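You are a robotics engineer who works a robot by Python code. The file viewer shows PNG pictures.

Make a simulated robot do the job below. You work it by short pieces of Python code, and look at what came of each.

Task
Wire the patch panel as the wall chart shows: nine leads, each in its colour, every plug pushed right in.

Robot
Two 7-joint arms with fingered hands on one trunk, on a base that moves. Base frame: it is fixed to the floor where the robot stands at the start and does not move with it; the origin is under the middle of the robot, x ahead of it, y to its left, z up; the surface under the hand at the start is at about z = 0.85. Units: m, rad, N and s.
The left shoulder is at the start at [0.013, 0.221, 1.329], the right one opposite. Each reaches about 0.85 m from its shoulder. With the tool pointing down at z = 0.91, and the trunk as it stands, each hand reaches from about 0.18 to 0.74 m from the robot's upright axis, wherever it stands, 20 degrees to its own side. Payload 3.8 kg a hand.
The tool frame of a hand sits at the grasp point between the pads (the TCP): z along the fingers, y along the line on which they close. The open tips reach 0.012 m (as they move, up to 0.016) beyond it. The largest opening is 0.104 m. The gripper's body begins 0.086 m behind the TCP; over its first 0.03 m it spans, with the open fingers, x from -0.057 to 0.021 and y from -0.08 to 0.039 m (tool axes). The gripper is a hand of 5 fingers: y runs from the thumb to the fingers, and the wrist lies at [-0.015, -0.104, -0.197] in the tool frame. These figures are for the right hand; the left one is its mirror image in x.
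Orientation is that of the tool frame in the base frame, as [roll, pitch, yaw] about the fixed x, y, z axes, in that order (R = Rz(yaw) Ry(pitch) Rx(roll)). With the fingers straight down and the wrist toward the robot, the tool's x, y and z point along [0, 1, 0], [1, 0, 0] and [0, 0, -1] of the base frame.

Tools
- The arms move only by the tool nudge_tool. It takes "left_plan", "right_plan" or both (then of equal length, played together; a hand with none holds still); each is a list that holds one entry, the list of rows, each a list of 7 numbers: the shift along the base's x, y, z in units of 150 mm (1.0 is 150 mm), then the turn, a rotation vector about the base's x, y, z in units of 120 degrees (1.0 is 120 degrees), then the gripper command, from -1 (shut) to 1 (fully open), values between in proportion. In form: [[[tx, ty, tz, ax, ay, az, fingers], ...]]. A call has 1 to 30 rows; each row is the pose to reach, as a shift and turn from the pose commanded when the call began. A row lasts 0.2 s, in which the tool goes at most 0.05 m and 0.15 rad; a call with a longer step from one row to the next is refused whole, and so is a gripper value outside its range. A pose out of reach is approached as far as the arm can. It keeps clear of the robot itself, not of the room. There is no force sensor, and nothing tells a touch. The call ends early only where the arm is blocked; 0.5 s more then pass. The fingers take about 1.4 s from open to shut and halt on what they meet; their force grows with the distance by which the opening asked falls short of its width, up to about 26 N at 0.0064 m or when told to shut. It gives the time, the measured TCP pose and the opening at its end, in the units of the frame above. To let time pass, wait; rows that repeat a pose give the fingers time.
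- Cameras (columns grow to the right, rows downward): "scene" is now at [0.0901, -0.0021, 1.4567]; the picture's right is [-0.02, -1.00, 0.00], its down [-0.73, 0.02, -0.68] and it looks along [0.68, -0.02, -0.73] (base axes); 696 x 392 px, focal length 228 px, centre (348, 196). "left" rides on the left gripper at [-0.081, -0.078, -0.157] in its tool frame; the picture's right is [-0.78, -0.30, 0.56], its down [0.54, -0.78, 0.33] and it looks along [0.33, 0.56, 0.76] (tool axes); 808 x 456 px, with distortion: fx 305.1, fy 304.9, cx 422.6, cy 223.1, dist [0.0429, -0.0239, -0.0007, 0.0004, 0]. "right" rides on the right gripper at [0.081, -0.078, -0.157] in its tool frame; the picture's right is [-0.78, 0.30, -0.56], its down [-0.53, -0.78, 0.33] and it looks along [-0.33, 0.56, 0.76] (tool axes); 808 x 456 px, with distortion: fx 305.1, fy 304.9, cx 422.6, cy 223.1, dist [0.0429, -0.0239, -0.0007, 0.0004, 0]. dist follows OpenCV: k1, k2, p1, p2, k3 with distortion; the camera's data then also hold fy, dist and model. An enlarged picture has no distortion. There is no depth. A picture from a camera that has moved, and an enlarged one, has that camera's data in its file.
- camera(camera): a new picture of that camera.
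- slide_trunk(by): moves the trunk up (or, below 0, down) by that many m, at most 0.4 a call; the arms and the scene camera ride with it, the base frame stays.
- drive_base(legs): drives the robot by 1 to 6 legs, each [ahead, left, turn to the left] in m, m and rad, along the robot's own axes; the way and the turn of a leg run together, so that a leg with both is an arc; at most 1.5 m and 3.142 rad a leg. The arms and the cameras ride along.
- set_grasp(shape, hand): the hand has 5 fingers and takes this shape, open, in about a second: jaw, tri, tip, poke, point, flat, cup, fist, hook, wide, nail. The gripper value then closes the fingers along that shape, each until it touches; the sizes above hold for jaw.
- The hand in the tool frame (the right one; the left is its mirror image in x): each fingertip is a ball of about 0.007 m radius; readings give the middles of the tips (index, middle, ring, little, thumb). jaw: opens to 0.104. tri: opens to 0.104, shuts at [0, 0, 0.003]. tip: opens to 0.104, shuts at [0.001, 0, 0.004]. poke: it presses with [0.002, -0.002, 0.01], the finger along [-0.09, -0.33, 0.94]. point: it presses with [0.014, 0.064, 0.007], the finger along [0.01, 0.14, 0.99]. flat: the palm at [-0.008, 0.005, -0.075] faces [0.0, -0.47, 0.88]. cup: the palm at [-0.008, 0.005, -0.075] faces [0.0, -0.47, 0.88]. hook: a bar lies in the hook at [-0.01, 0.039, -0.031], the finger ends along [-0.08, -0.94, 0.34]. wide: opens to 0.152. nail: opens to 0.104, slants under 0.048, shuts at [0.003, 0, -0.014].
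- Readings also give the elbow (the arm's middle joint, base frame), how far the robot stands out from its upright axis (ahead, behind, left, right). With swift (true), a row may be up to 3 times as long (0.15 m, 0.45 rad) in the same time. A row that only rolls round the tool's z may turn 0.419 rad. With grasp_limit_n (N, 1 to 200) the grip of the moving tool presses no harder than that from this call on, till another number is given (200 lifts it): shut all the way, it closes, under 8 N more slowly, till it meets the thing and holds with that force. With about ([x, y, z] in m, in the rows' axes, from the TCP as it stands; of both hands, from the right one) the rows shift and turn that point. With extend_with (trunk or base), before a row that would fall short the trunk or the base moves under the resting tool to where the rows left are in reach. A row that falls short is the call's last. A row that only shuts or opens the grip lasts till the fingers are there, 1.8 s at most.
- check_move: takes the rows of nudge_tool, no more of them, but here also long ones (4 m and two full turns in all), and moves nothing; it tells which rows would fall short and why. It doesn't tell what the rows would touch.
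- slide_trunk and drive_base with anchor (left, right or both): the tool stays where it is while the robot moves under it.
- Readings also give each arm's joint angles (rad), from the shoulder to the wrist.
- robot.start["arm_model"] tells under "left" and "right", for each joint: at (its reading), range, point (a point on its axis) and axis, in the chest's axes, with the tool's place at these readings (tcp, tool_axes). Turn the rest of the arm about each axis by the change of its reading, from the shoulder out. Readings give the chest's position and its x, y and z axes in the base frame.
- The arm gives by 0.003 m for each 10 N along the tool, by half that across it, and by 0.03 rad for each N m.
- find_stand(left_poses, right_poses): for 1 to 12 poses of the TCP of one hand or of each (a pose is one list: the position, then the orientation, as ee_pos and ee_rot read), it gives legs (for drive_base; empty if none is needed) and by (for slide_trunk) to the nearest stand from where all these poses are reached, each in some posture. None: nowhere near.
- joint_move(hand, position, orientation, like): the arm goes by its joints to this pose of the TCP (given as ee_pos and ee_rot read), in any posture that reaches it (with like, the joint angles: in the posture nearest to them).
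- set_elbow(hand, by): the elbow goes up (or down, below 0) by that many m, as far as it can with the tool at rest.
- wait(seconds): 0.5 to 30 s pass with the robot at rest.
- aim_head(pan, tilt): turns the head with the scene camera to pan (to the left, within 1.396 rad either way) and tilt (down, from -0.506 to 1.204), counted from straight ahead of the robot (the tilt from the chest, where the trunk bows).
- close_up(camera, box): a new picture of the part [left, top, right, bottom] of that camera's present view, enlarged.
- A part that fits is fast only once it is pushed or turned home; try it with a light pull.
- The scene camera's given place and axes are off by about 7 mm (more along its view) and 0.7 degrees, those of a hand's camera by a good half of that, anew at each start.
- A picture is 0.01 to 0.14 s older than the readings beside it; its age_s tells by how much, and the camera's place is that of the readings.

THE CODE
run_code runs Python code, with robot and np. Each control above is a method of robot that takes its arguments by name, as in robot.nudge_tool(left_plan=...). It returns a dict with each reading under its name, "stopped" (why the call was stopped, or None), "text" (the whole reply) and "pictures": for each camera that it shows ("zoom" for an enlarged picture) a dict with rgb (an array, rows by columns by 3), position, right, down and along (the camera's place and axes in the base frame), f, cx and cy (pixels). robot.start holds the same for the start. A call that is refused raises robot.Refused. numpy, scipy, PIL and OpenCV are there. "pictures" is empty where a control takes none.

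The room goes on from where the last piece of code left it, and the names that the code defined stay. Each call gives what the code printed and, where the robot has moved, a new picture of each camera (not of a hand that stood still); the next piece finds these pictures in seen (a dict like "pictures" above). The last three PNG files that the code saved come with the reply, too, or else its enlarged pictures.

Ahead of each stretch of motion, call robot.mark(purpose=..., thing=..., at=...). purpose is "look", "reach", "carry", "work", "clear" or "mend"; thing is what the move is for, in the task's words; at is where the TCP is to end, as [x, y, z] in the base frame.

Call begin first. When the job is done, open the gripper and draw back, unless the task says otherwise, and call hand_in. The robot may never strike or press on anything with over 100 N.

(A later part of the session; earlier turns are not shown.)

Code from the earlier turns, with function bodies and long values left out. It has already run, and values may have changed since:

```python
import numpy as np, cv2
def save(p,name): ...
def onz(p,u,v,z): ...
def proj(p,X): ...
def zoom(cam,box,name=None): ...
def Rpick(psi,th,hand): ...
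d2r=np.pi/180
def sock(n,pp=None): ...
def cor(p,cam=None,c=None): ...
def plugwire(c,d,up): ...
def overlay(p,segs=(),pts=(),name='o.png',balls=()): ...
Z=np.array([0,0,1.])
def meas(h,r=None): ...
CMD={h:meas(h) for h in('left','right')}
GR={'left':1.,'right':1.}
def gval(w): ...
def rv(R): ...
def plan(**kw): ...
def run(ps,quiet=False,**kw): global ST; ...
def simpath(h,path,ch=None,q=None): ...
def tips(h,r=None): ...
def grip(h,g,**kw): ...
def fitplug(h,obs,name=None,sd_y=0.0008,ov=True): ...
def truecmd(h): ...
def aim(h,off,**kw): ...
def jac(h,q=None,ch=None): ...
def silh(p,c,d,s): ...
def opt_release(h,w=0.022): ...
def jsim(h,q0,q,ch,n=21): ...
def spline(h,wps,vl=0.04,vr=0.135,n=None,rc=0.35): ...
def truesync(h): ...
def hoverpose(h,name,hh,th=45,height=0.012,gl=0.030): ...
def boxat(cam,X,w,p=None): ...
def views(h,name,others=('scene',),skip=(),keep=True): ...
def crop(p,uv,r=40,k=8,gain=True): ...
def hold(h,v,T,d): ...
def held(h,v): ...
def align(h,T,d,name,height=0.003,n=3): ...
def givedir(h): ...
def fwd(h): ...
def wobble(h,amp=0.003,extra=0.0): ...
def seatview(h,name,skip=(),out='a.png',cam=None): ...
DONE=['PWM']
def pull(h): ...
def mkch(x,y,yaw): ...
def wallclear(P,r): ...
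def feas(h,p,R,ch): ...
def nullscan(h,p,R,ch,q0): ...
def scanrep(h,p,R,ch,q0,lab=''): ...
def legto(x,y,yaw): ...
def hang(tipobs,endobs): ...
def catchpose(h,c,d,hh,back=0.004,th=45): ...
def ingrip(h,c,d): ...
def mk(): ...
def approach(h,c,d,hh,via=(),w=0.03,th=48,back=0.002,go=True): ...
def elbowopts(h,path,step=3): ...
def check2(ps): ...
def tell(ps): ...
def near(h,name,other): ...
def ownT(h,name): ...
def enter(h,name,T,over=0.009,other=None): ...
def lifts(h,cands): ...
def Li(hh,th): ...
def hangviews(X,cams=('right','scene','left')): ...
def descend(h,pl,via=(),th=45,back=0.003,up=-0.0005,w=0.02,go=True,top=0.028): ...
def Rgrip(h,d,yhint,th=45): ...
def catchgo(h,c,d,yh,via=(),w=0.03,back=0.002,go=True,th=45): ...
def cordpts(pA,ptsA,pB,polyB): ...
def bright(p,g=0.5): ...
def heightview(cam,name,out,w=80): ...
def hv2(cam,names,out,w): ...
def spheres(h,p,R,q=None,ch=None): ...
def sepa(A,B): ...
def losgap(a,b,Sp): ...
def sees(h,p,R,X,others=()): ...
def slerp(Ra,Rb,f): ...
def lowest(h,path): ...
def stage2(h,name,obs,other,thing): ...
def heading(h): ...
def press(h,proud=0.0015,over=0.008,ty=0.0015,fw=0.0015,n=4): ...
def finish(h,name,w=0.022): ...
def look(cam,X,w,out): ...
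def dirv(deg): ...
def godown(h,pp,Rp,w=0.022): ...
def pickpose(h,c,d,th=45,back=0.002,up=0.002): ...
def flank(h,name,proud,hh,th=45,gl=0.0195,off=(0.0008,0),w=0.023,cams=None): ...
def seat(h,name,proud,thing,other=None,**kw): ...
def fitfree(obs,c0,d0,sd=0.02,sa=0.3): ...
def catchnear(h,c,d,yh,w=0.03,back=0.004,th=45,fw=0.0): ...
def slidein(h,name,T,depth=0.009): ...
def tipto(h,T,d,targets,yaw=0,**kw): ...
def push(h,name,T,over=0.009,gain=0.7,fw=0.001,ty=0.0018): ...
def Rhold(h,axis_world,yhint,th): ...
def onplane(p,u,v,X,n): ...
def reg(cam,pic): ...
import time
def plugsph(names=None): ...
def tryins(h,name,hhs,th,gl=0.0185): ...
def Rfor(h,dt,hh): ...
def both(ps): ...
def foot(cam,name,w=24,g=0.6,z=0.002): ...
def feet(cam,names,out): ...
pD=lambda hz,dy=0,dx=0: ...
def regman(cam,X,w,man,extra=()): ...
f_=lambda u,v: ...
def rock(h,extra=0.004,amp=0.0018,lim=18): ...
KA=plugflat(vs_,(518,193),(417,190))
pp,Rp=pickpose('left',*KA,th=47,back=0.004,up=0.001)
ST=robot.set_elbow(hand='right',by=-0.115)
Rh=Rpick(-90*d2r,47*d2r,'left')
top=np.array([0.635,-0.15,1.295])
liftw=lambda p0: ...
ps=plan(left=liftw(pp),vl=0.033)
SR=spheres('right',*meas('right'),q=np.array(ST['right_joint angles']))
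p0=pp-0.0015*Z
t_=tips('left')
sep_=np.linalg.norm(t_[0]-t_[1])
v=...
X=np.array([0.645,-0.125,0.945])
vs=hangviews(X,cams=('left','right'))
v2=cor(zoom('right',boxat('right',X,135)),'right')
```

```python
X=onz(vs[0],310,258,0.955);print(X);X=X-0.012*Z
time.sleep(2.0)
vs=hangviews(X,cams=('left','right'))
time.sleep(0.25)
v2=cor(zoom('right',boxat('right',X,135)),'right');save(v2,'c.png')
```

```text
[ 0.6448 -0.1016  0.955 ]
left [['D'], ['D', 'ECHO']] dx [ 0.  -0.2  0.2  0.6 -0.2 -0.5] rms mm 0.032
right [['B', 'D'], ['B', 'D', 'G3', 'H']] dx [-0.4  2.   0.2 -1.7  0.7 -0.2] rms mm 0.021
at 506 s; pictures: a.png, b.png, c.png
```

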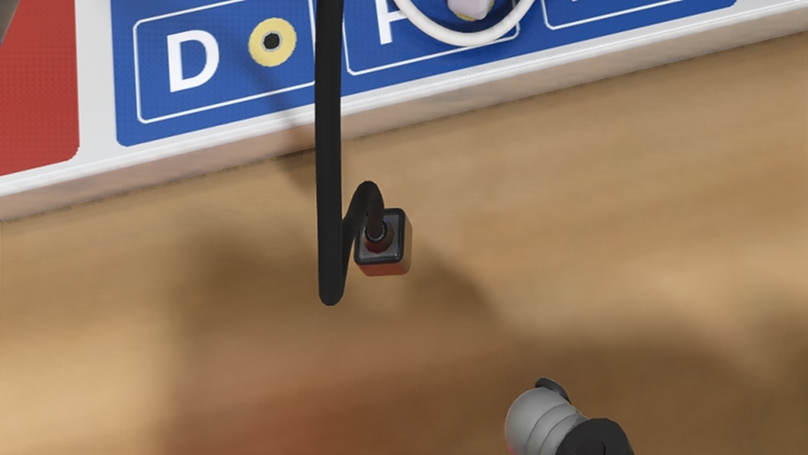

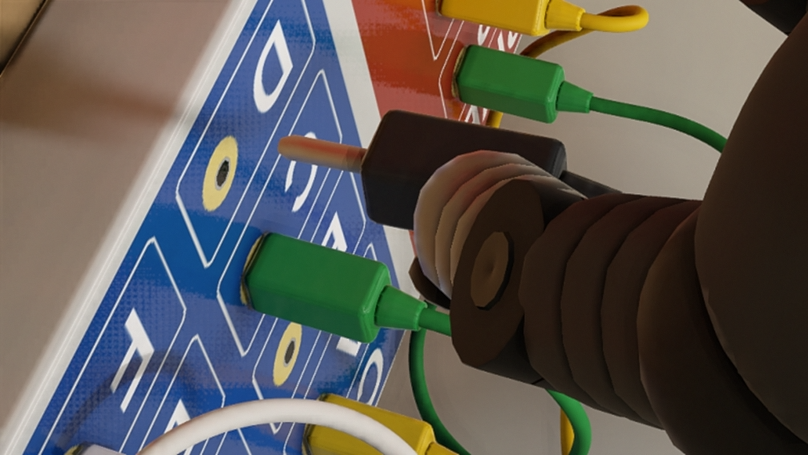

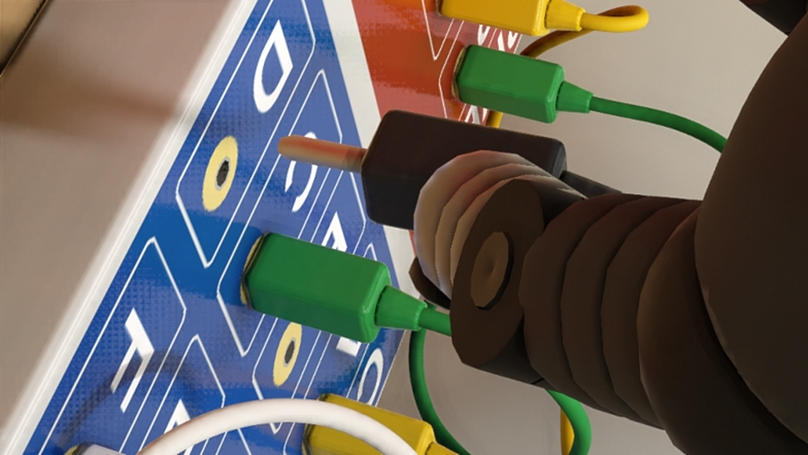

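```python
vl_,vr_=vs
c,d=fitfree([(vr_,0,(278,147)),(vr_,0.014,(374,162)),(vl_,0.040,(380,237)),(vl_,0.048,(376,230)),(vl_,0.014,(388,250))],X,-Z)
A_=onz(vl_,356,264,c[2]+0.013);B_=onz(vl_,402,261,c[2]+0.013);print(np.degrees(np.arctan2(*(A_-B_)[1::-1])))
yh=(A_-B_)/np.linalg.norm(B_-A_)
overlay(crop(vl_,proj(vl_,c),r=60,k=5),plugwire(c,d,yh),name='a.png');overlay(bright(vr_,.6),plugwire(c,d,yh),name='b.png')
```

```text
res [ 0.  -0.9 -0.   0.8 -0.6 -1.   0.2  0.9  0.5 -0.1 -0.1  0.3  0.3  0.2 -0.1] [ 0.6436 -0.0959  0.9492] [ 0.0161 -0.0505 -0.9986]
76.72113915498038
at 506 s; pictures: a.png, b.png
```

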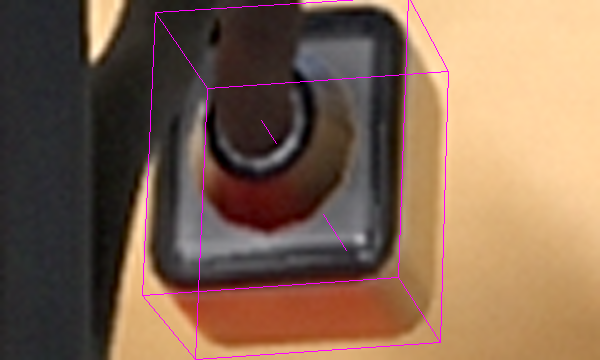

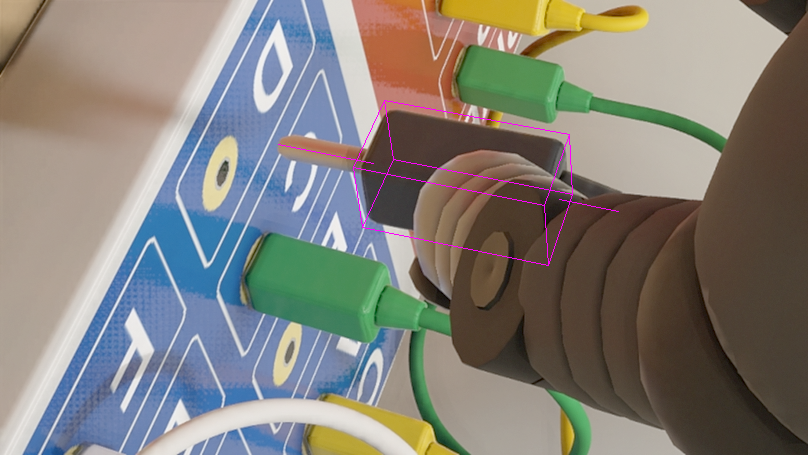

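```python
hh=-12;yh_=np.array([-np.sin(hh*d2r),np.cos(hh*d2r),0])
robot.mark(purpose='reach',thing='second plug of the third black lead',at=list(map(float,c+0.004*Z)))
v=catchnear('right',c,d,yh_,th=48,back=0.005)
vl2=look('left',c,70,'b.png');overlay(vl2,plugwire(c,d,yh),balls=[(t,.007) for t in tips('right')],name='b.png')
```

```text
every row is in reach
right 7 rows | sim err 0.000 clear 0.053 at 0 [ 0.2105 -0.3752  0.9795] end q [ 0.58  0.47 -0.72  2.11  0.62 -1.09 -0.99] elbow [ 0.2416 -0.3374  0.9626]
left pos [ 0.638  -0.1479  1.2938] err mm [ 3.   2.1 -1.2] rot err [-0.001  0.008 -0.007] gap 0.0073 q [2.112, 0.597, -1.36, 1.808, 1.349, -1.279, 1.874] elbow [0.5289, 0.3025, 1.3066]
right pos [ 0.6394 -0.0949  0.9562] err mm [-1.2  0.  -0.6] rot err [ 0.003 -0.005 -0.008] gap 0.0291 q [0.569, 0.468, -0.719, 2.117, 0.607, -1.082, -0.977] elbow [0.2376, -0.3349, 0.9622]
t 507.3 stopped None chest [0.1642, 0.0376, 1.1945]
plug centre from pinch: ahead 1.8, to index 0.9, below 4.7 mm
left [[], ['D', 'ECHO'], ['D', 'ECHO']] dx [-0.  -0.2 -0.1  0.7 -0.3 -0.7] rms mm 0.034
at 507 s; pictures: scene, right, a.png, b.png
```

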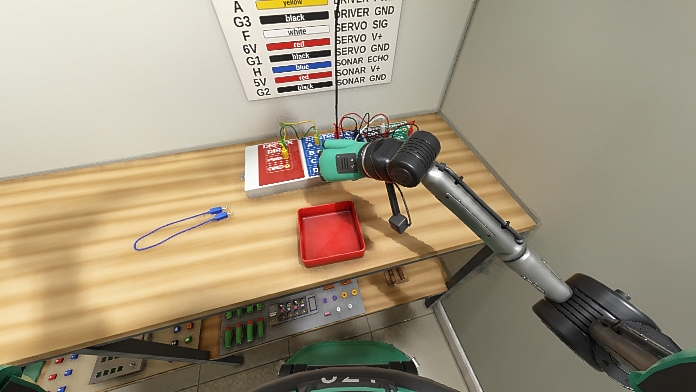

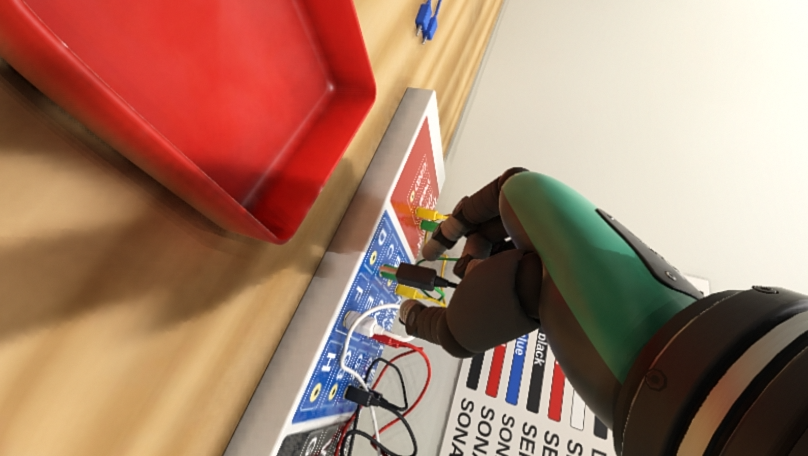

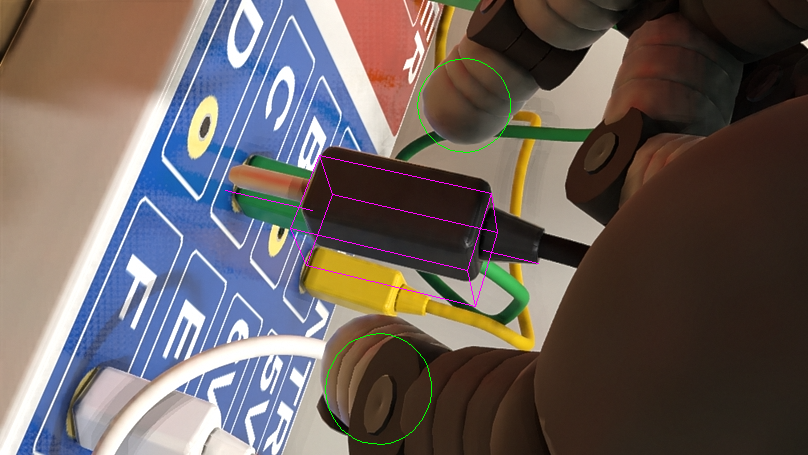

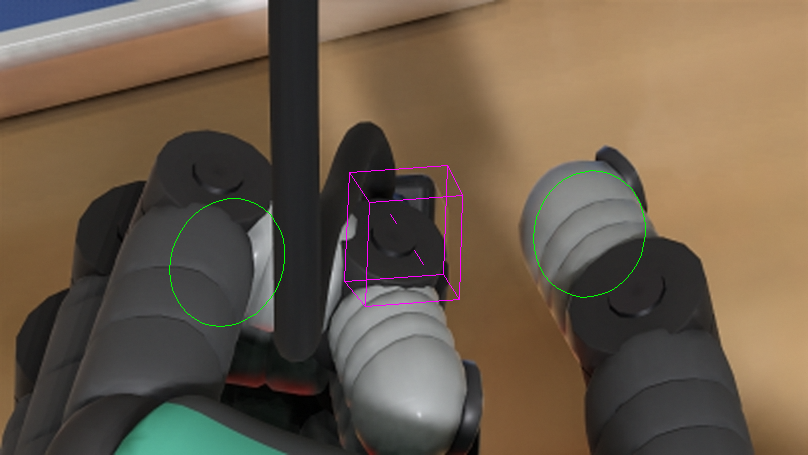

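```python
truesync('right');p0,R0=CMD['right'];hv=heading('right')
p1=p0+0.0016*hv+0.0007*R0[:,1]
run({'right':[(p1,R0,GR['right']),(p1,R0,-1)]},grasp_limit_n=11,quiet=True);grip('right',-1,quiet=True);print(ST['right_fingertips'][0],ST['right_fingertips'][4])
vr=look('right',c,135,'a.png');vl2=look('left',c,70,'b.png')
vl=cor(zoom('left',[360,230,495,330]),'left');save(vl,'c.png')
```

```text
[0.0011, 0.0093, 0.0045] [-0.0008, -0.0127, 0.0023]
right [['D'], ['D', 'G3', 'H'], ['G3', 'H']] dx [-0.6  0.2  0.3 -0.  -0.2 -0.2] rms mm 0.015
left [[], ['D', 'ECHO'], ['D', 'ECHO']] dx [-0.  -0.2 -0.2  0.9 -0.4 -1.1] rms mm 0.015
at 510 s; pictures: scene, right, a.png, b.png, c.png
```

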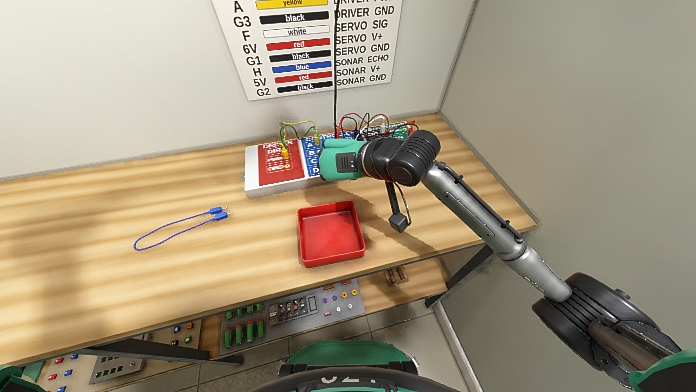

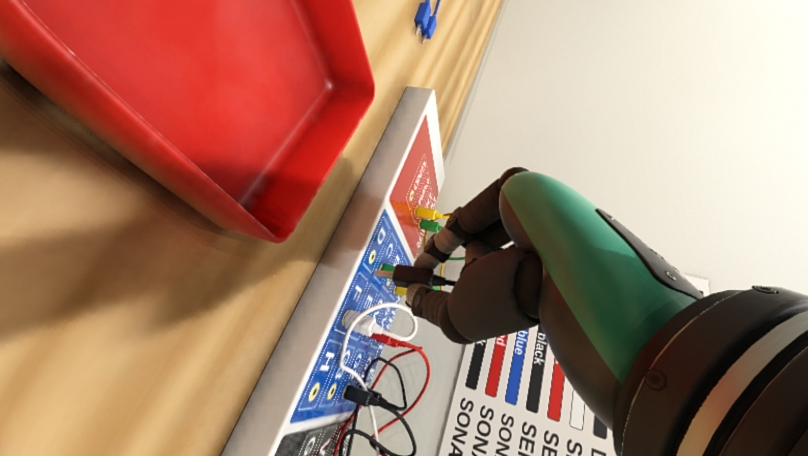

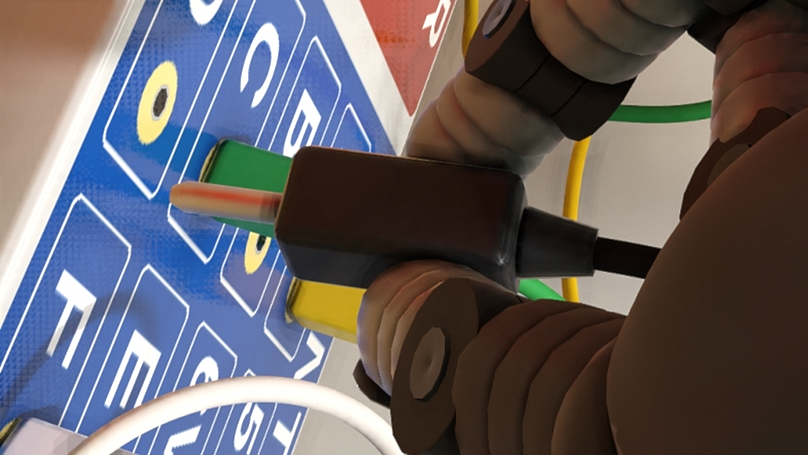

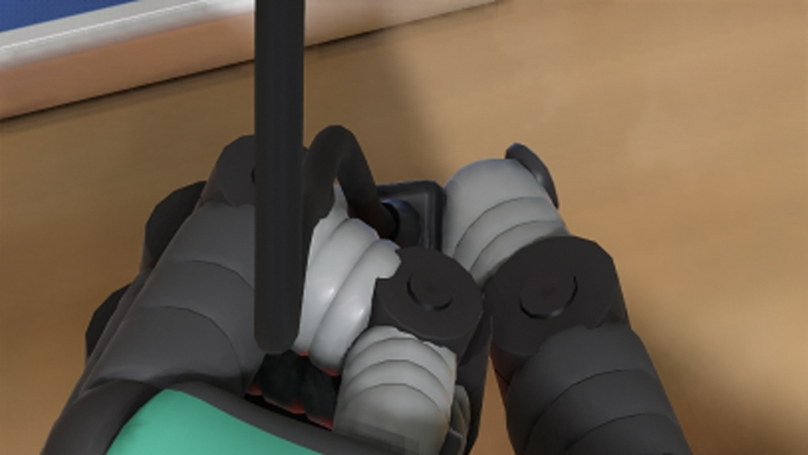

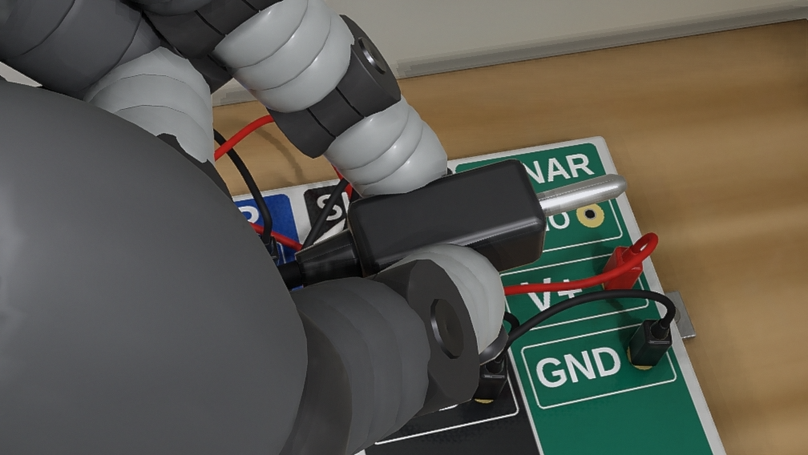

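```python
Tr,dr=fitplug('right',[(vr,0,(169,196)),(vr,0.014,(287,209)),(vr,0.048,(596,253)),(vl2,0.048,(398,221))],ov=True)
Tl,dl=fitplug('left',[(vl,0,(627,183)),(vl,0.014,(535,205)),(vl,0.048,(300,268))],ov=False)
overlay(vl,plugwire(Tl-0.027*dl,dl,meas('left')[1][:,1]),name='c.png')
pr,Rr=meas('right');pl,Rl=meas('left')
tr_t,dr_t=Rr.T@(Tr-pr),Rr.T@dr;tl_t,dl_t=Rl.T@(Tl-pl),Rl.T@dl
print(np.degrees(np.arctan2(dr_t[0],dr_t[2])),np.degrees(np.arctan2(-dl_t[0],dl_t[2])))
tryins('left','DGND',(-40,-30,-20,-10,0),48)
tryins('right','G3',(-20,-10,0,10,20,30),48)
```

```text
tip [ 0.643  -0.1     0.9218] dir [ 0.0121 -0.1154 -0.9932] tilt deg 6.7 | tool tip [ 0.0264 -0.0046  0.0248] dir [ 0.7354 -0.071   0.6739] grip from tip 0.0339 off 0.0005 0.0020 res [ 0.2 -0.7  0.3  1.4 -1.5  2.9 -2.9  1.1 -1.8  0.6  0.5 -0.1]
tip [ 0.6369 -0.1836  1.291 ] dir [-0.0227 -0.9951  0.0958] tilt deg 95.5 | tool tip [-0.0243 -0.001   0.0264] dir [-0.7928 -0.0168  0.6093] grip from tip 0.0329 off 0.0005 0.0033 res [-0.1 -0.3 -0.2  0.5  0.2 -0.4 -0.4  0.7  0.8  0.4]
47.49568757533172 52.458371617309844
left DGND -40 err 0.000 clear 0.066 plug gap 0.013 PWM 1 q [ 1.22  1.03 -1.39  1.61  2.23 -0.67 -2.2 ] elbow [0.489 0.416 1.121]
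left DGND -30 err 0.000 clear 0.066 plug gap 0.016 PWM 1 q [ 1.36  1.08 -1.59  1.74  2.1  -0.43 -1.94] elbow [0.487 0.424 1.141]
left DGND -20 err 0.000 clear 0.066 plug gap 0.018 PWM 1 q [ 1.68  1.06 -1.99  1.84  1.65 -0.17 -1.28] elbow [0.497 0.419 1.18 ]
left DGND -10 err 0.000 clear 0.066 plug gap 0.020 PWM 1 q [ 1.63  1.05 -1.94  1.92  0.63 -0.28 -0.19] elbow [0.498 0.417 1.174]
left DGND 0 err 0.000 clear 0.066 plug gap 0.020 PWM 0 q [ 1.63  1.01 -1.95  1.97  0.33 -0.49  0.21] elbow [0.506 0.407 1.173]
right G3 -20 err 0.000 clear 0.066 plug gap 0.007 F 3 q [ 0.67  0.43 -0.64  1.66  0.79 -0.87 -1.19] elbow [ 0.268 -0.336  0.976]
right G3 -10 err 0.000 clear 0.066 plug gap 0.013 F 3 q [ 0.72  0.47 -0.64  1.59  1.08 -0.88 -1.48] elbow [ 0.272 -0.347  0.987]
right G3 0 err 0.000 clear 0.066 plug gap 0.020 F 2 q [ 0.77  0.47 -0.64  1.48  1.32 -0.96 -1.76] elbow [ 0.282 -0.352  0.997]
right G3 10 err 0.000 clear 0.066 plug gap 0.018 G2 1 q [ 0.84  0.45 -0.65  1.34  1.51 -1.08 -2.01] elbow [ 0.297 -0.351  1.009]
right G3 20 err 0.000 clear 0.064 plug gap 0.016 G2 1 q [ 0.93  0.41 -0.66  1.17  1.63 -1.24 -2.23] elbow [ 0.318 -0.344  1.023]
right G3 30 err 0.000 clear 0.063 plug gap 0.009 SGND 5 q [ 1.04  0.34 -0.68  0.95  1.71 -1.41 -2.43] elbow [ 0.345 -0.332  1.044]
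at 510 s; pictures: a.png, b.png, c.png
```

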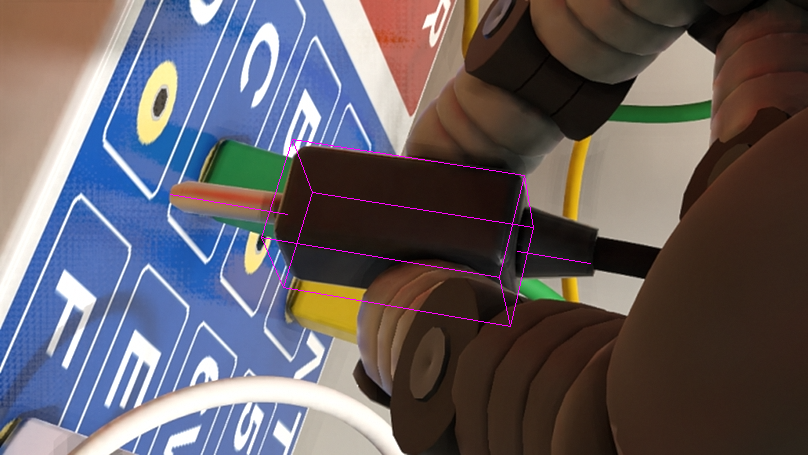

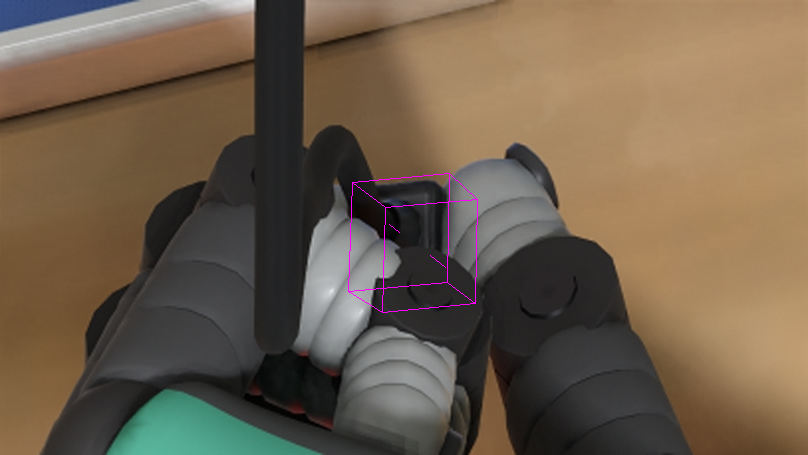

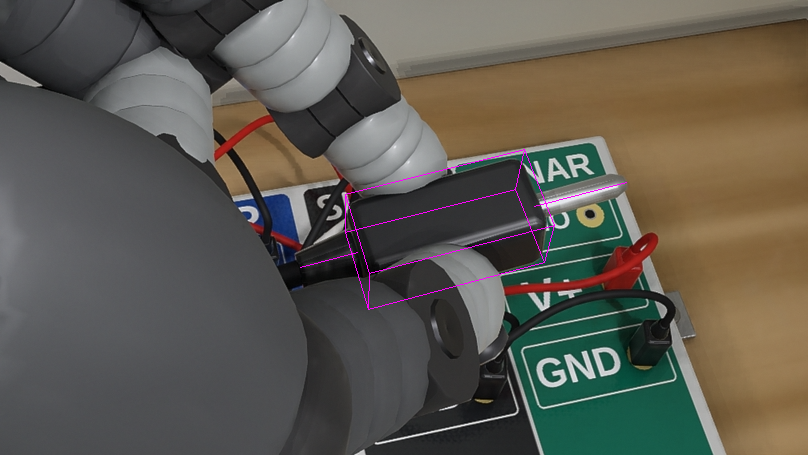

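```python
truesync('left');truesync('right');R0=CMD['left'][1]
RG=Rfor('left',dl_t,-3);pG=sock('DGND')+0.013*Z-RG@tl_t
ps=plan(left=[([0.665,-0.07,1.22],slerp(R0,RG,0.35),None),([0.72,0.0,1.09],slerp(R0,RG,0.85),None),(pG+[-0.004,0,0.06],RG,None),(pG,RG,None)],vl=0.035)
print(tell(ps));SR=spheres('right',*meas('right'),q=np.array(ST['right_joint angles']))
for (p,R,g),x in zip(ps['left'],simpath('left',ps['left'])):
    print(p.round(3),'dist %.3f sep %.3f'%(np.linalg.norm(p-pr),sepa(spheres('left',p,R,q=x[0]),SR)),x[0].round(2))
print([round(sees('right',pr,Rr,sock('DGND')+k*Z,[spheres('left',pG,RG)]),3) for k in(0,0.012,0.025)])
```

```text
every row is in reach
left 20 rows | sim err 0.000 clear 0.078 at 19 [0.4929 0.4232 1.1666] end q [ 1.57  1.08 -1.84  2.03  0.3  -0.48  0.12] elbow [0.4929 0.4232 1.1666]
True
[ 0.638 -0.143  1.289] dist 0.335 sep 0.173 [ 2.11  0.61 -1.37  1.83  1.33 -1.27  1.82]
[ 0.643 -0.129  1.276] dist 0.320 sep 0.167 [ 2.1   0.66 -1.39  1.87  1.32 -1.25  1.7 ]
[ 0.648 -0.115  1.263] dist 0.306 sep 0.163 [ 2.09  0.71 -1.4   1.91  1.3  -1.22  1.57]
[ 0.653 -0.102  1.25 ] dist 0.293 sep 0.161 [ 2.08  0.75 -1.42  1.95  1.28 -1.19  1.44]
[ 0.658 -0.088  1.237] dist 0.280 sep 0.157 [ 2.07  0.8  -1.44  1.98  1.27 -1.16  1.31]
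[ 0.663 -0.075  1.224] dist 0.268 sep 0.150 [ 2.06  0.84 -1.46  2.02  1.24 -1.13  1.18]
[ 0.669 -0.065  1.21 ] dist 0.255 sep 0.140 [ 2.05  0.88 -1.48  2.05  1.22 -1.09  1.05]
[ 0.676 -0.056  1.194] dist 0.242 sep 0.131 [ 2.03  0.91 -1.51  2.07  1.18 -1.05  0.93]
[ 0.682 -0.048  1.179] dist 0.229 sep 0.124 [ 2.01  0.94 -1.54  2.09  1.15 -1.    0.81]
[ 0.689 -0.04   1.163] dist 0.218 sep 0.119 [ 2.    0.97 -1.57  2.11  1.11 -0.96  0.69]
[ 0.696 -0.031  1.148] dist 0.207 sep 0.116 [ 1.98  1.   -1.6   2.13  1.07 -0.91  0.57]
[ 0.702 -0.023  1.132] dist 0.198 sep 0.113 [ 1.97  1.03 -1.63  2.15  1.03 -0.87  0.45]
[ 0.709 -0.014  1.117] dist 0.190 sep 0.111 [ 1.95  1.06 -1.67  2.16  0.99 -0.82  0.33]
[ 0.715 -0.006  1.101] dist 0.183 sep 0.106 [ 1.94  1.08 -1.71  2.17  0.95 -0.77  0.21]
[0.722 0.001 1.079] dist 0.174 sep 0.094 [ 1.91  1.1  -1.75  2.17  0.88 -0.71  0.11]
[0.73  0.007 1.049] dist 0.162 sep 0.078 [ 1.86  1.12 -1.8   2.16  0.77 -0.64  0.05]
[0.739 0.013 1.017] dist 0.155 sep 0.067 [ 1.8   1.12 -1.84  2.14  0.65 -0.57 -0.  ]
[0.744 0.017 0.984] dist 0.153 sep 0.061 [ 1.72  1.11 -1.87  2.1   0.52 -0.52  0.01]
[0.747 0.017 0.951] dist 0.153 sep 0.058 [ 1.62  1.09 -1.86  2.06  0.38 -0.49  0.08]
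[0.748 0.017 0.934] dist 0.155 sep 0.059 [ 1.57  1.08 -1.84  2.03  0.3  -0.48  0.12]
[np.float64(0.024), np.float64(0.019), np.float64(0.012)]
at 510 s; pictures: scene
```

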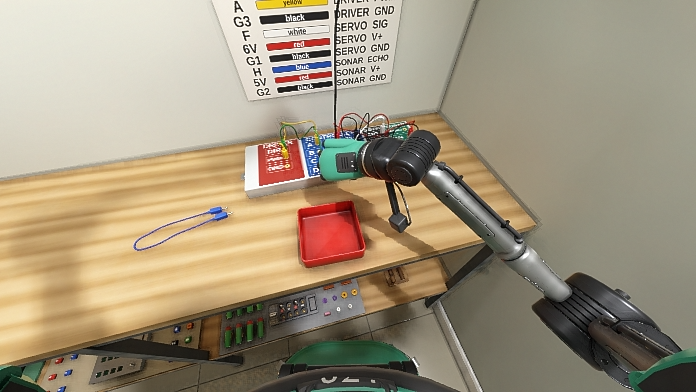

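```python
robot.mark(purpose='carry',thing='black lead to DRIVER GND',at=list(map(float,pG)))
ps['right']=[(CMD['right'][0],CMD['right'][1],-1)]*len(ps['left'])
run(ps,grasp_limit_n=14)
print(ST['right_fingertips'][0],ST['right_fingertips'][4],ST['left_fingertips'][0],ST['left_fingertips'][4])
vo,v2=views('left','DGND',others=('right',),skip=DONE+['DGND'])
```

```text
left pos [0.7477 0.0184 0.9328] err mm [-0.7  0.9 -1.4] rot err [0.004 0.002 0.006] gap 0.0073 q [1.538, 1.079, -1.82, 2.03, 0.305, -0.483, 0.11] elbow [0.4925, 0.4223, 1.1674]
right pos [ 0.643  -0.094   0.9576] err mm [ 1.  -0.3  1.8] rot err [ 0.002 -0.005 -0.008] gap 0.0074 q [0.567, 0.466, -0.721, 2.107, 0.609, -1.073, -0.983] elbow [0.241, -0.3377, 0.9664]
t 514.7 stopped None chest [0.1626, 0.037, 1.197]
[0.0003, 0.0091, 0.0041] [-0.0003, -0.0104, 0.001] [-0.0006, 0.0104, 0.0042] [0.0001, -0.0103, 0.0033]
left [[], ['D'], []] dx [-0.7  0.8  0.3 -0.7 -0.6 -0.1] rms mm 0.007
right [[], ['D', 'G3', 'H']] dx [-0.5  0.1  0.2 -0.1 -0.5 -0.4] rms mm 0.011
at 515 s; pictures: scene, left, a.png, b.png
```

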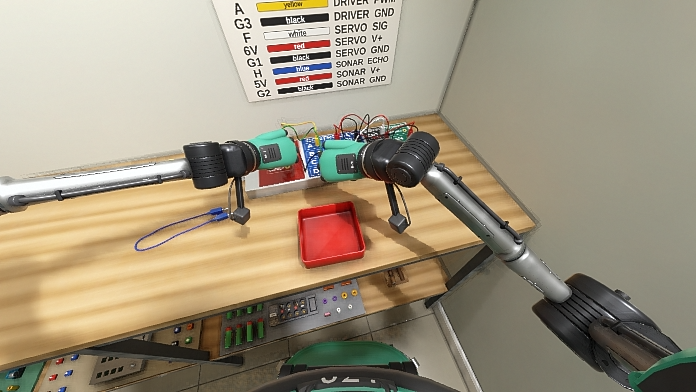

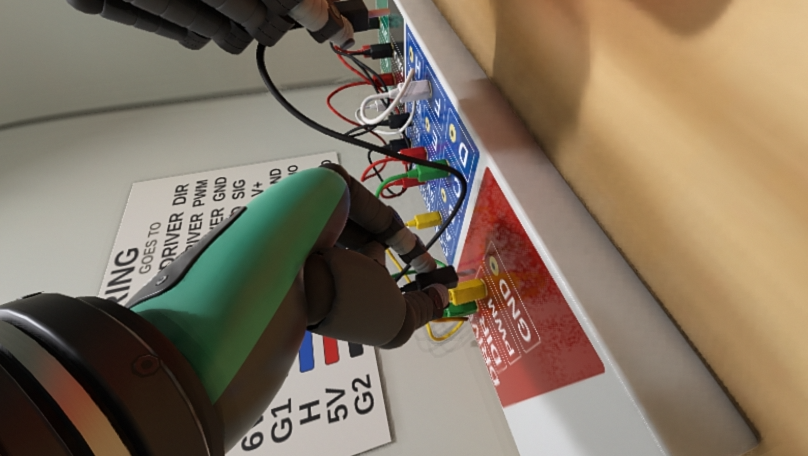

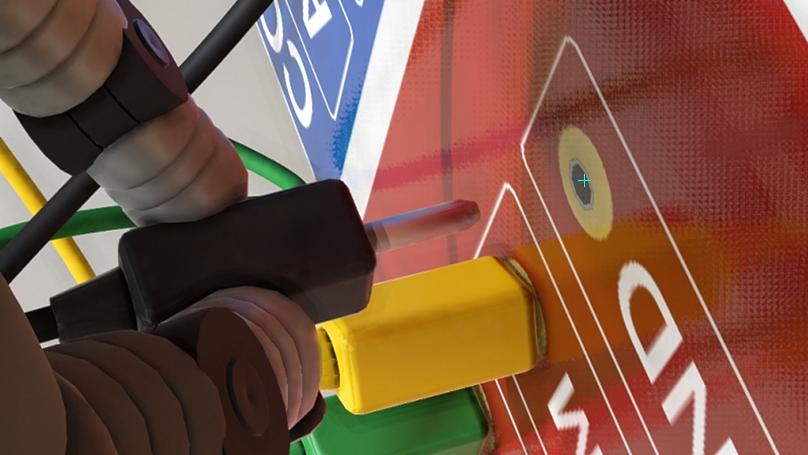

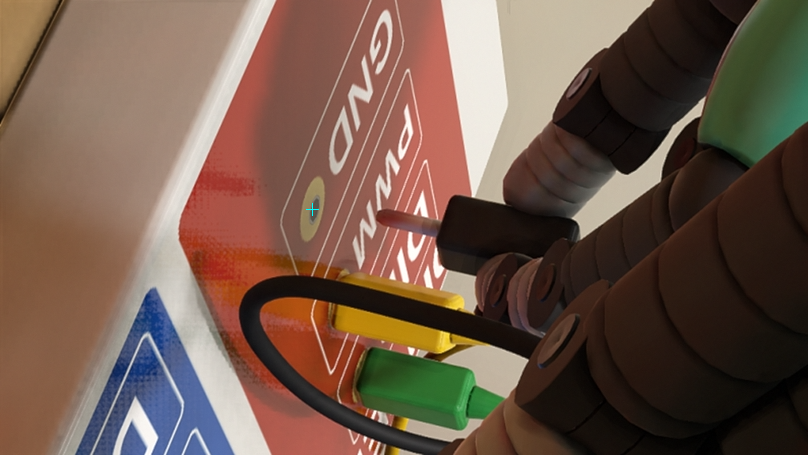

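```python
obs=[(vo,0,(480,208)),(vo,None,(375,237)),(vo,0.048,(55,318)),(v2,0,(376,215)),(v2,None,(435,228))]
T,d,vo,v2=stage2('left','DGND',obs,'right','black plug into DRIVER GND')
```

```text
tip [0.7529 0.0185 0.8992] dir [-0.0081  0.004  -1.    ] tilt deg 0.5 | tool tip [-0.0234 -0.0008  0.0247] dir [-0.7963 -0.0162  0.6047] grip from tip 0.0311 off 0.0003 0.0026 res [ 0.   0.4 -0.6  0.4  0.1  0.1  0.   0.  -0.4  0.4  0.7  0.5]
offset mm [-1.57  0.9  13.34]
lag [ 0.0003 -0.0014  0.0012]
left pos [0.7496 0.0209 0.922 ] err mm [ 0.6  3.3 -0.4] rot err [0.006 0.002 0.006] gap 0.0073 q [1.491, 1.073, -1.801, 2.012, 0.244, -0.473, 0.14] elbow [0.4929, 0.4191, 1.1588]
right pos [ 0.643  -0.0939  0.9574] err mm [ 1.  -0.2  1.6] rot err [ 0.002 -0.005 -0.008] gap 0.0074 q [0.567, 0.466, -0.721, 2.107, 0.609, -1.073, -0.983] elbow [0.241, -0.3377, 0.9664]
t 515.5 stopped None chest [0.1627, 0.037, 1.1969]
left [[], ['D'], []] dx [-1.   0.6  0.2 -0.5 -0.8 -0.2] rms mm 0.007
right [[], ['D', 'G3', 'H']] dx [-0.5  0.2  0.2 -0.1 -0.4 -0.3] rms mm 0.011
offset [1.5  1.21 3.29] dir [-0.0024  0.0027 -1.    ]
at 516 s; pictures: scene, left, a.png, b.png
```

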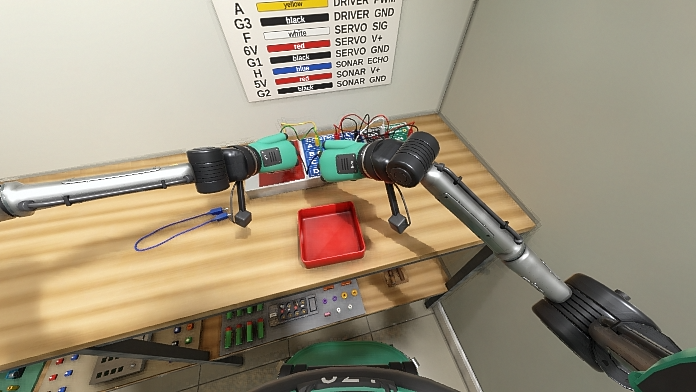

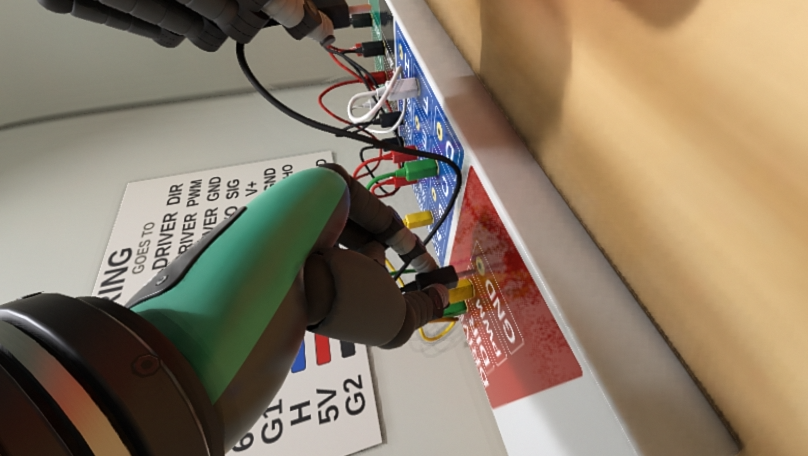

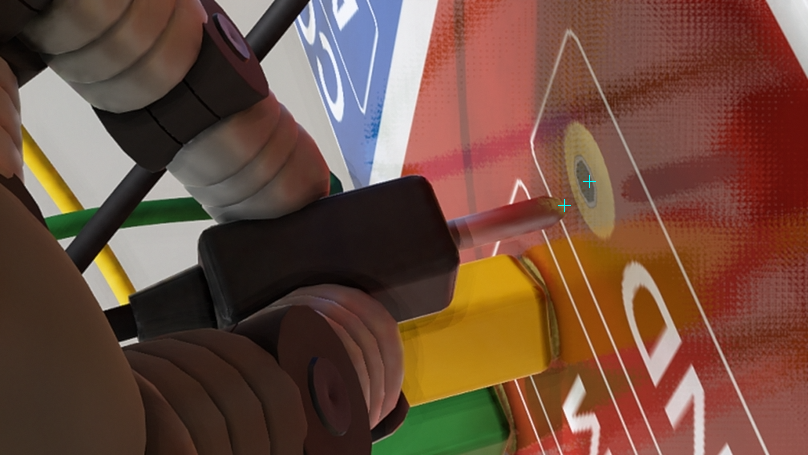

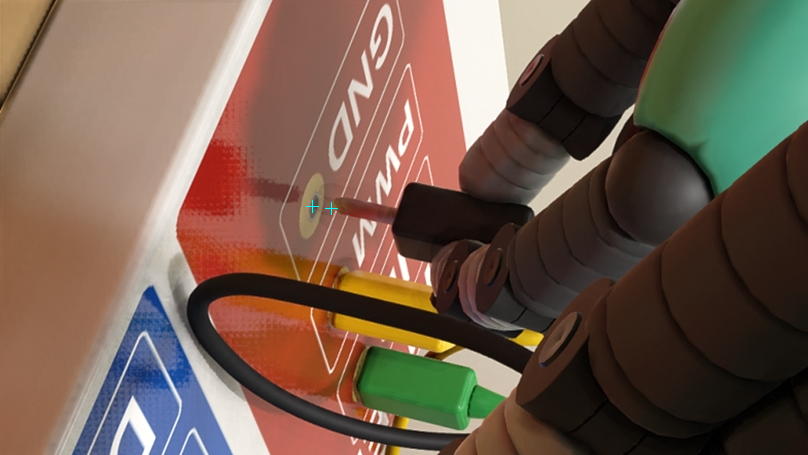

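```python
T2,d2=fitplug('left',[(vo,0,(565,205)),(vo,None,(455,235)),(vo,0.048,(133,316)),(v2,0,(333,204)),(v2,None,(395,216))],name='DGND',ov=False)
hold('left',vo,T2,d2);T=T2
va,vb=slidein('left','DGND',T,0.009)
```

```text
tip [0.7551 0.0193 0.8895] dir [ 0.0294 -0.0124 -0.9995] tilt deg 1.8 | tool tip [-0.0226  0.0008  0.0241] dir [-0.7778 -0.0039  0.6285] grip from tip 0.0301 off -0.0009 0.0018 res [-0.2  0.4 -0.4  0.4  0.3 -0.2  0.1  0.4 -0.1 -1.1  0.4  0.4]
offset mm [0.58 1.71 3.66]
[-0.0004, 0.01, 0.0036] [0.0004, -0.012, 0.0031]
left [[], ['D'], []] dx [-1.2 -0.6 -0.2  0.6 -0.9 -0.2] rms mm 0.008
right [[], ['D', 'G3', 'H'], ['D', 'G3', 'H']] dx [-0.6  0.1  0.  -0.3 -0.5 -0.3] rms mm 0.021
virtual tip [-0.3 -1.8 -7.7]
at 517 s; pictures: scene, left, a.png, b.png
```

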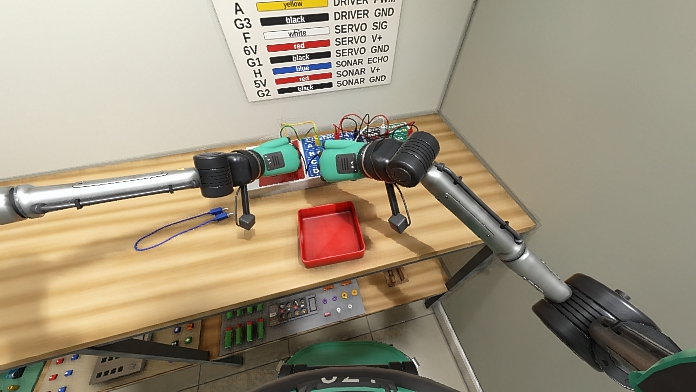

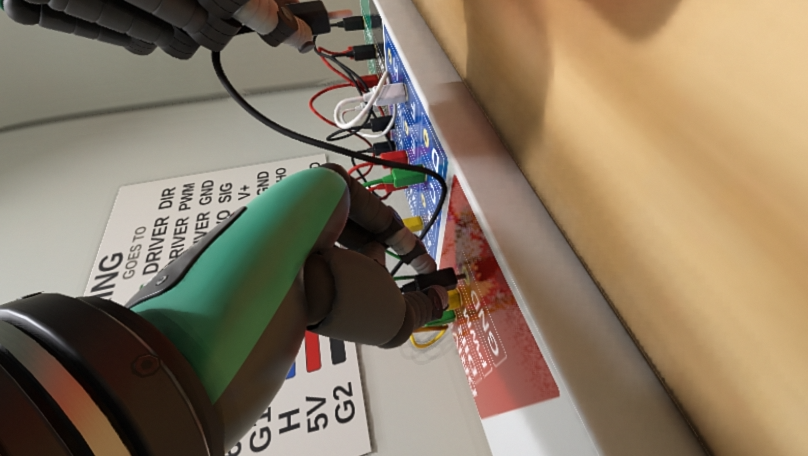

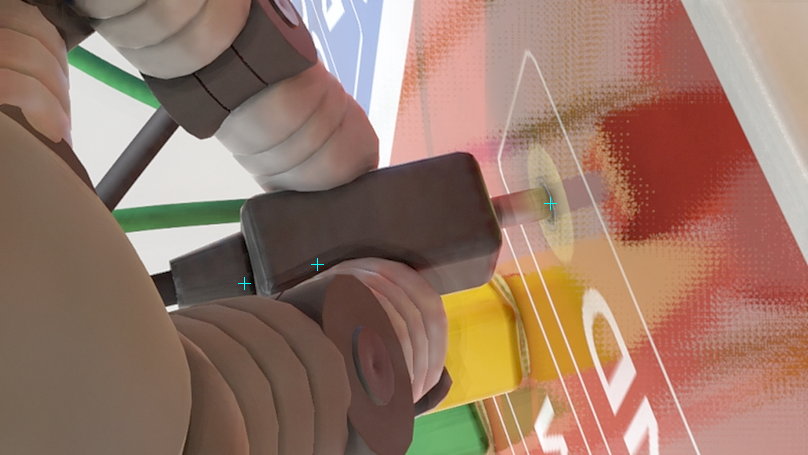

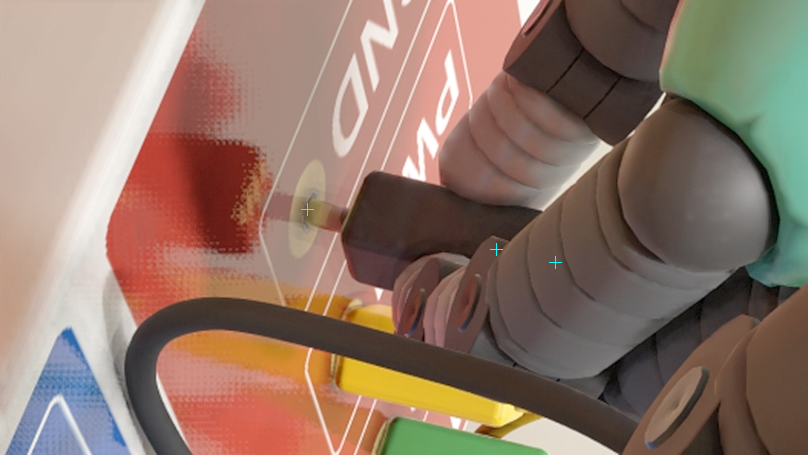

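```python
robot.mark(purpose='work',thing='black plug into DRIVER GND',at=list(map(float,sock('DGND')+0.027*Z)))
grip('left',gval(0.022),quiet=True)
va,vb=flank('left','DGND',0.0075,-3,th=47)
```

```text
every row is in reach
left 2 rows | sim err 0.000 clear 0.065 at 0 [0.4969 0.415  1.1654] end q [ 1.64  1.03 -1.94  1.95  0.48 -0.42  0.05] elbow [0.5011 0.411  1.1785]
left pos [0.7524 0.0173 0.9158] err mm [ 0.  -0.4  0.2] rot err [0.005 0.004 0.009] gap 0.0214 q [1.646, 1.025, -1.934, 1.958, 0.496, -0.438, 0.045] elbow [0.5036, 0.4101, 1.1789]
right pos [ 0.6429 -0.094   0.9575] err mm [ 0.9 -0.3  1.7] rot err [ 0.003 -0.006 -0.007] gap 0.0074 q [0.569, 0.466, -0.721, 2.108, 0.609, -1.075, -0.983] elbow [0.2402, -0.3348, 0.9614]
t 519.3 stopped None chest [0.1627, 0.0368, 1.1966]
left [[], ['B', 'D', 'H'], ['D']] dx [-0.1  0.5 -1.3  0.2 -0.9 -1.2] rms mm 0.018
right [[], ['D', 'G3', 'H'], ['D', 'G3', 'H']] dx [-0.5  0.2  0.3 -0.4 -0.4 -0.4] rms mm 0.024
plug centre from pinch: ahead 0.0, to index -0.6, below 7.6 mm
at 519 s; pictures: scene, left, a.png, b.png
```

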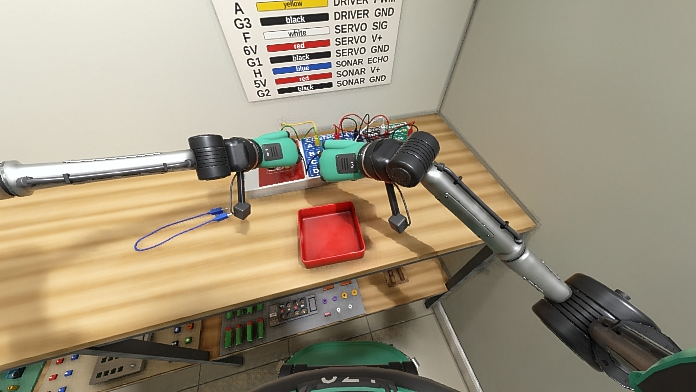

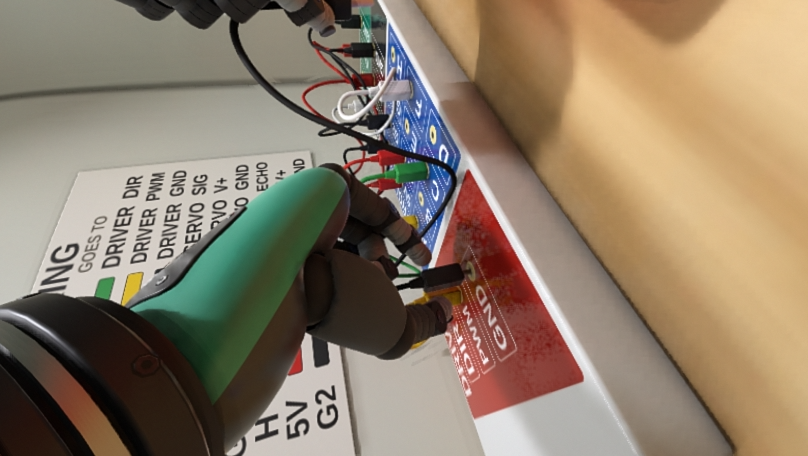

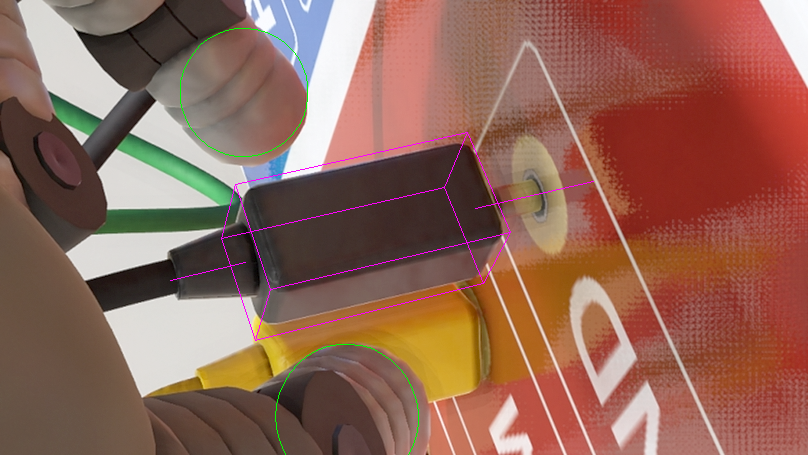

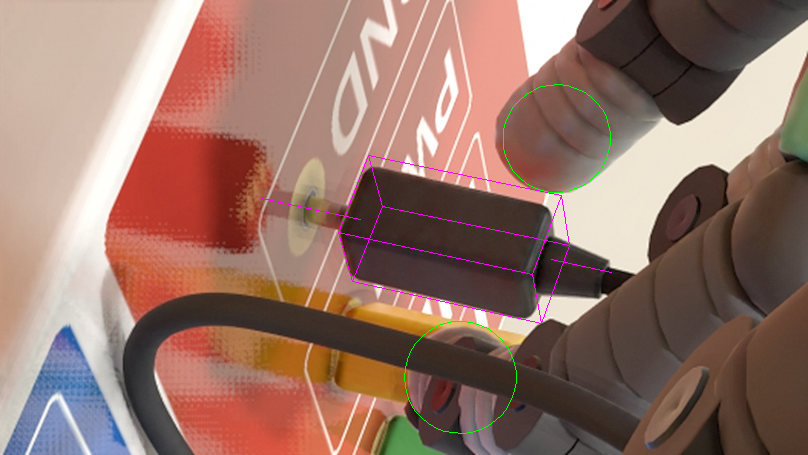

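```python
truesync('left');CMD['left']=(CMD['left'][0]-0.0007*Z,CMD['left'][1])
va,vb=seat('left','DGND',0.007,'black plug into DRIVER GND',fw=0.001,over=0.0095)
feet('left',['DGND','PWM','C'],'c.png')
```

```text
[-0.0008, 0.0112, 0.0036] [0.0007, -0.0095, 0.0026]
left pos [0.7504 0.019  0.9047] err mm [-1.3 -2.7  8.2] rot err [-0.004 -0.009  0.   ] gap 0.007 q [1.578, 1.03, -1.901, 1.946, 0.412, -0.421, 0.082] elbow [0.5005, 0.4116, 1.1689]
right pos [ 0.6404 -0.0955  0.9562] err mm [-1.6 -1.8  0.4] rot err [ 0.004 -0.005 -0.008] gap 0.0074 q [0.567, 0.466, -0.721, 2.107, 0.609, -1.075, -0.983] elbow [0.2402, -0.3348, 0.9614]
t 522.3 stopped None chest [0.1615, 0.0373, 1.1962]
[-0.0008, 0.0112, 0.0036] [0.003, -0.0101, 0.0018]
left [[], ['D'], ['D']] dx [ 0.2 -0.3 -0.1  0.3  0.2  0.1] rms mm 0.009
right [[], ['D', 'G3', 'H'], ['D', 'G3', 'H']] dx [ 0.1  0.3  0.4 -1.   0.4  0.9] rms mm 0.019
at 522 s; pictures: scene, left, a.png, b.png, c.png
```

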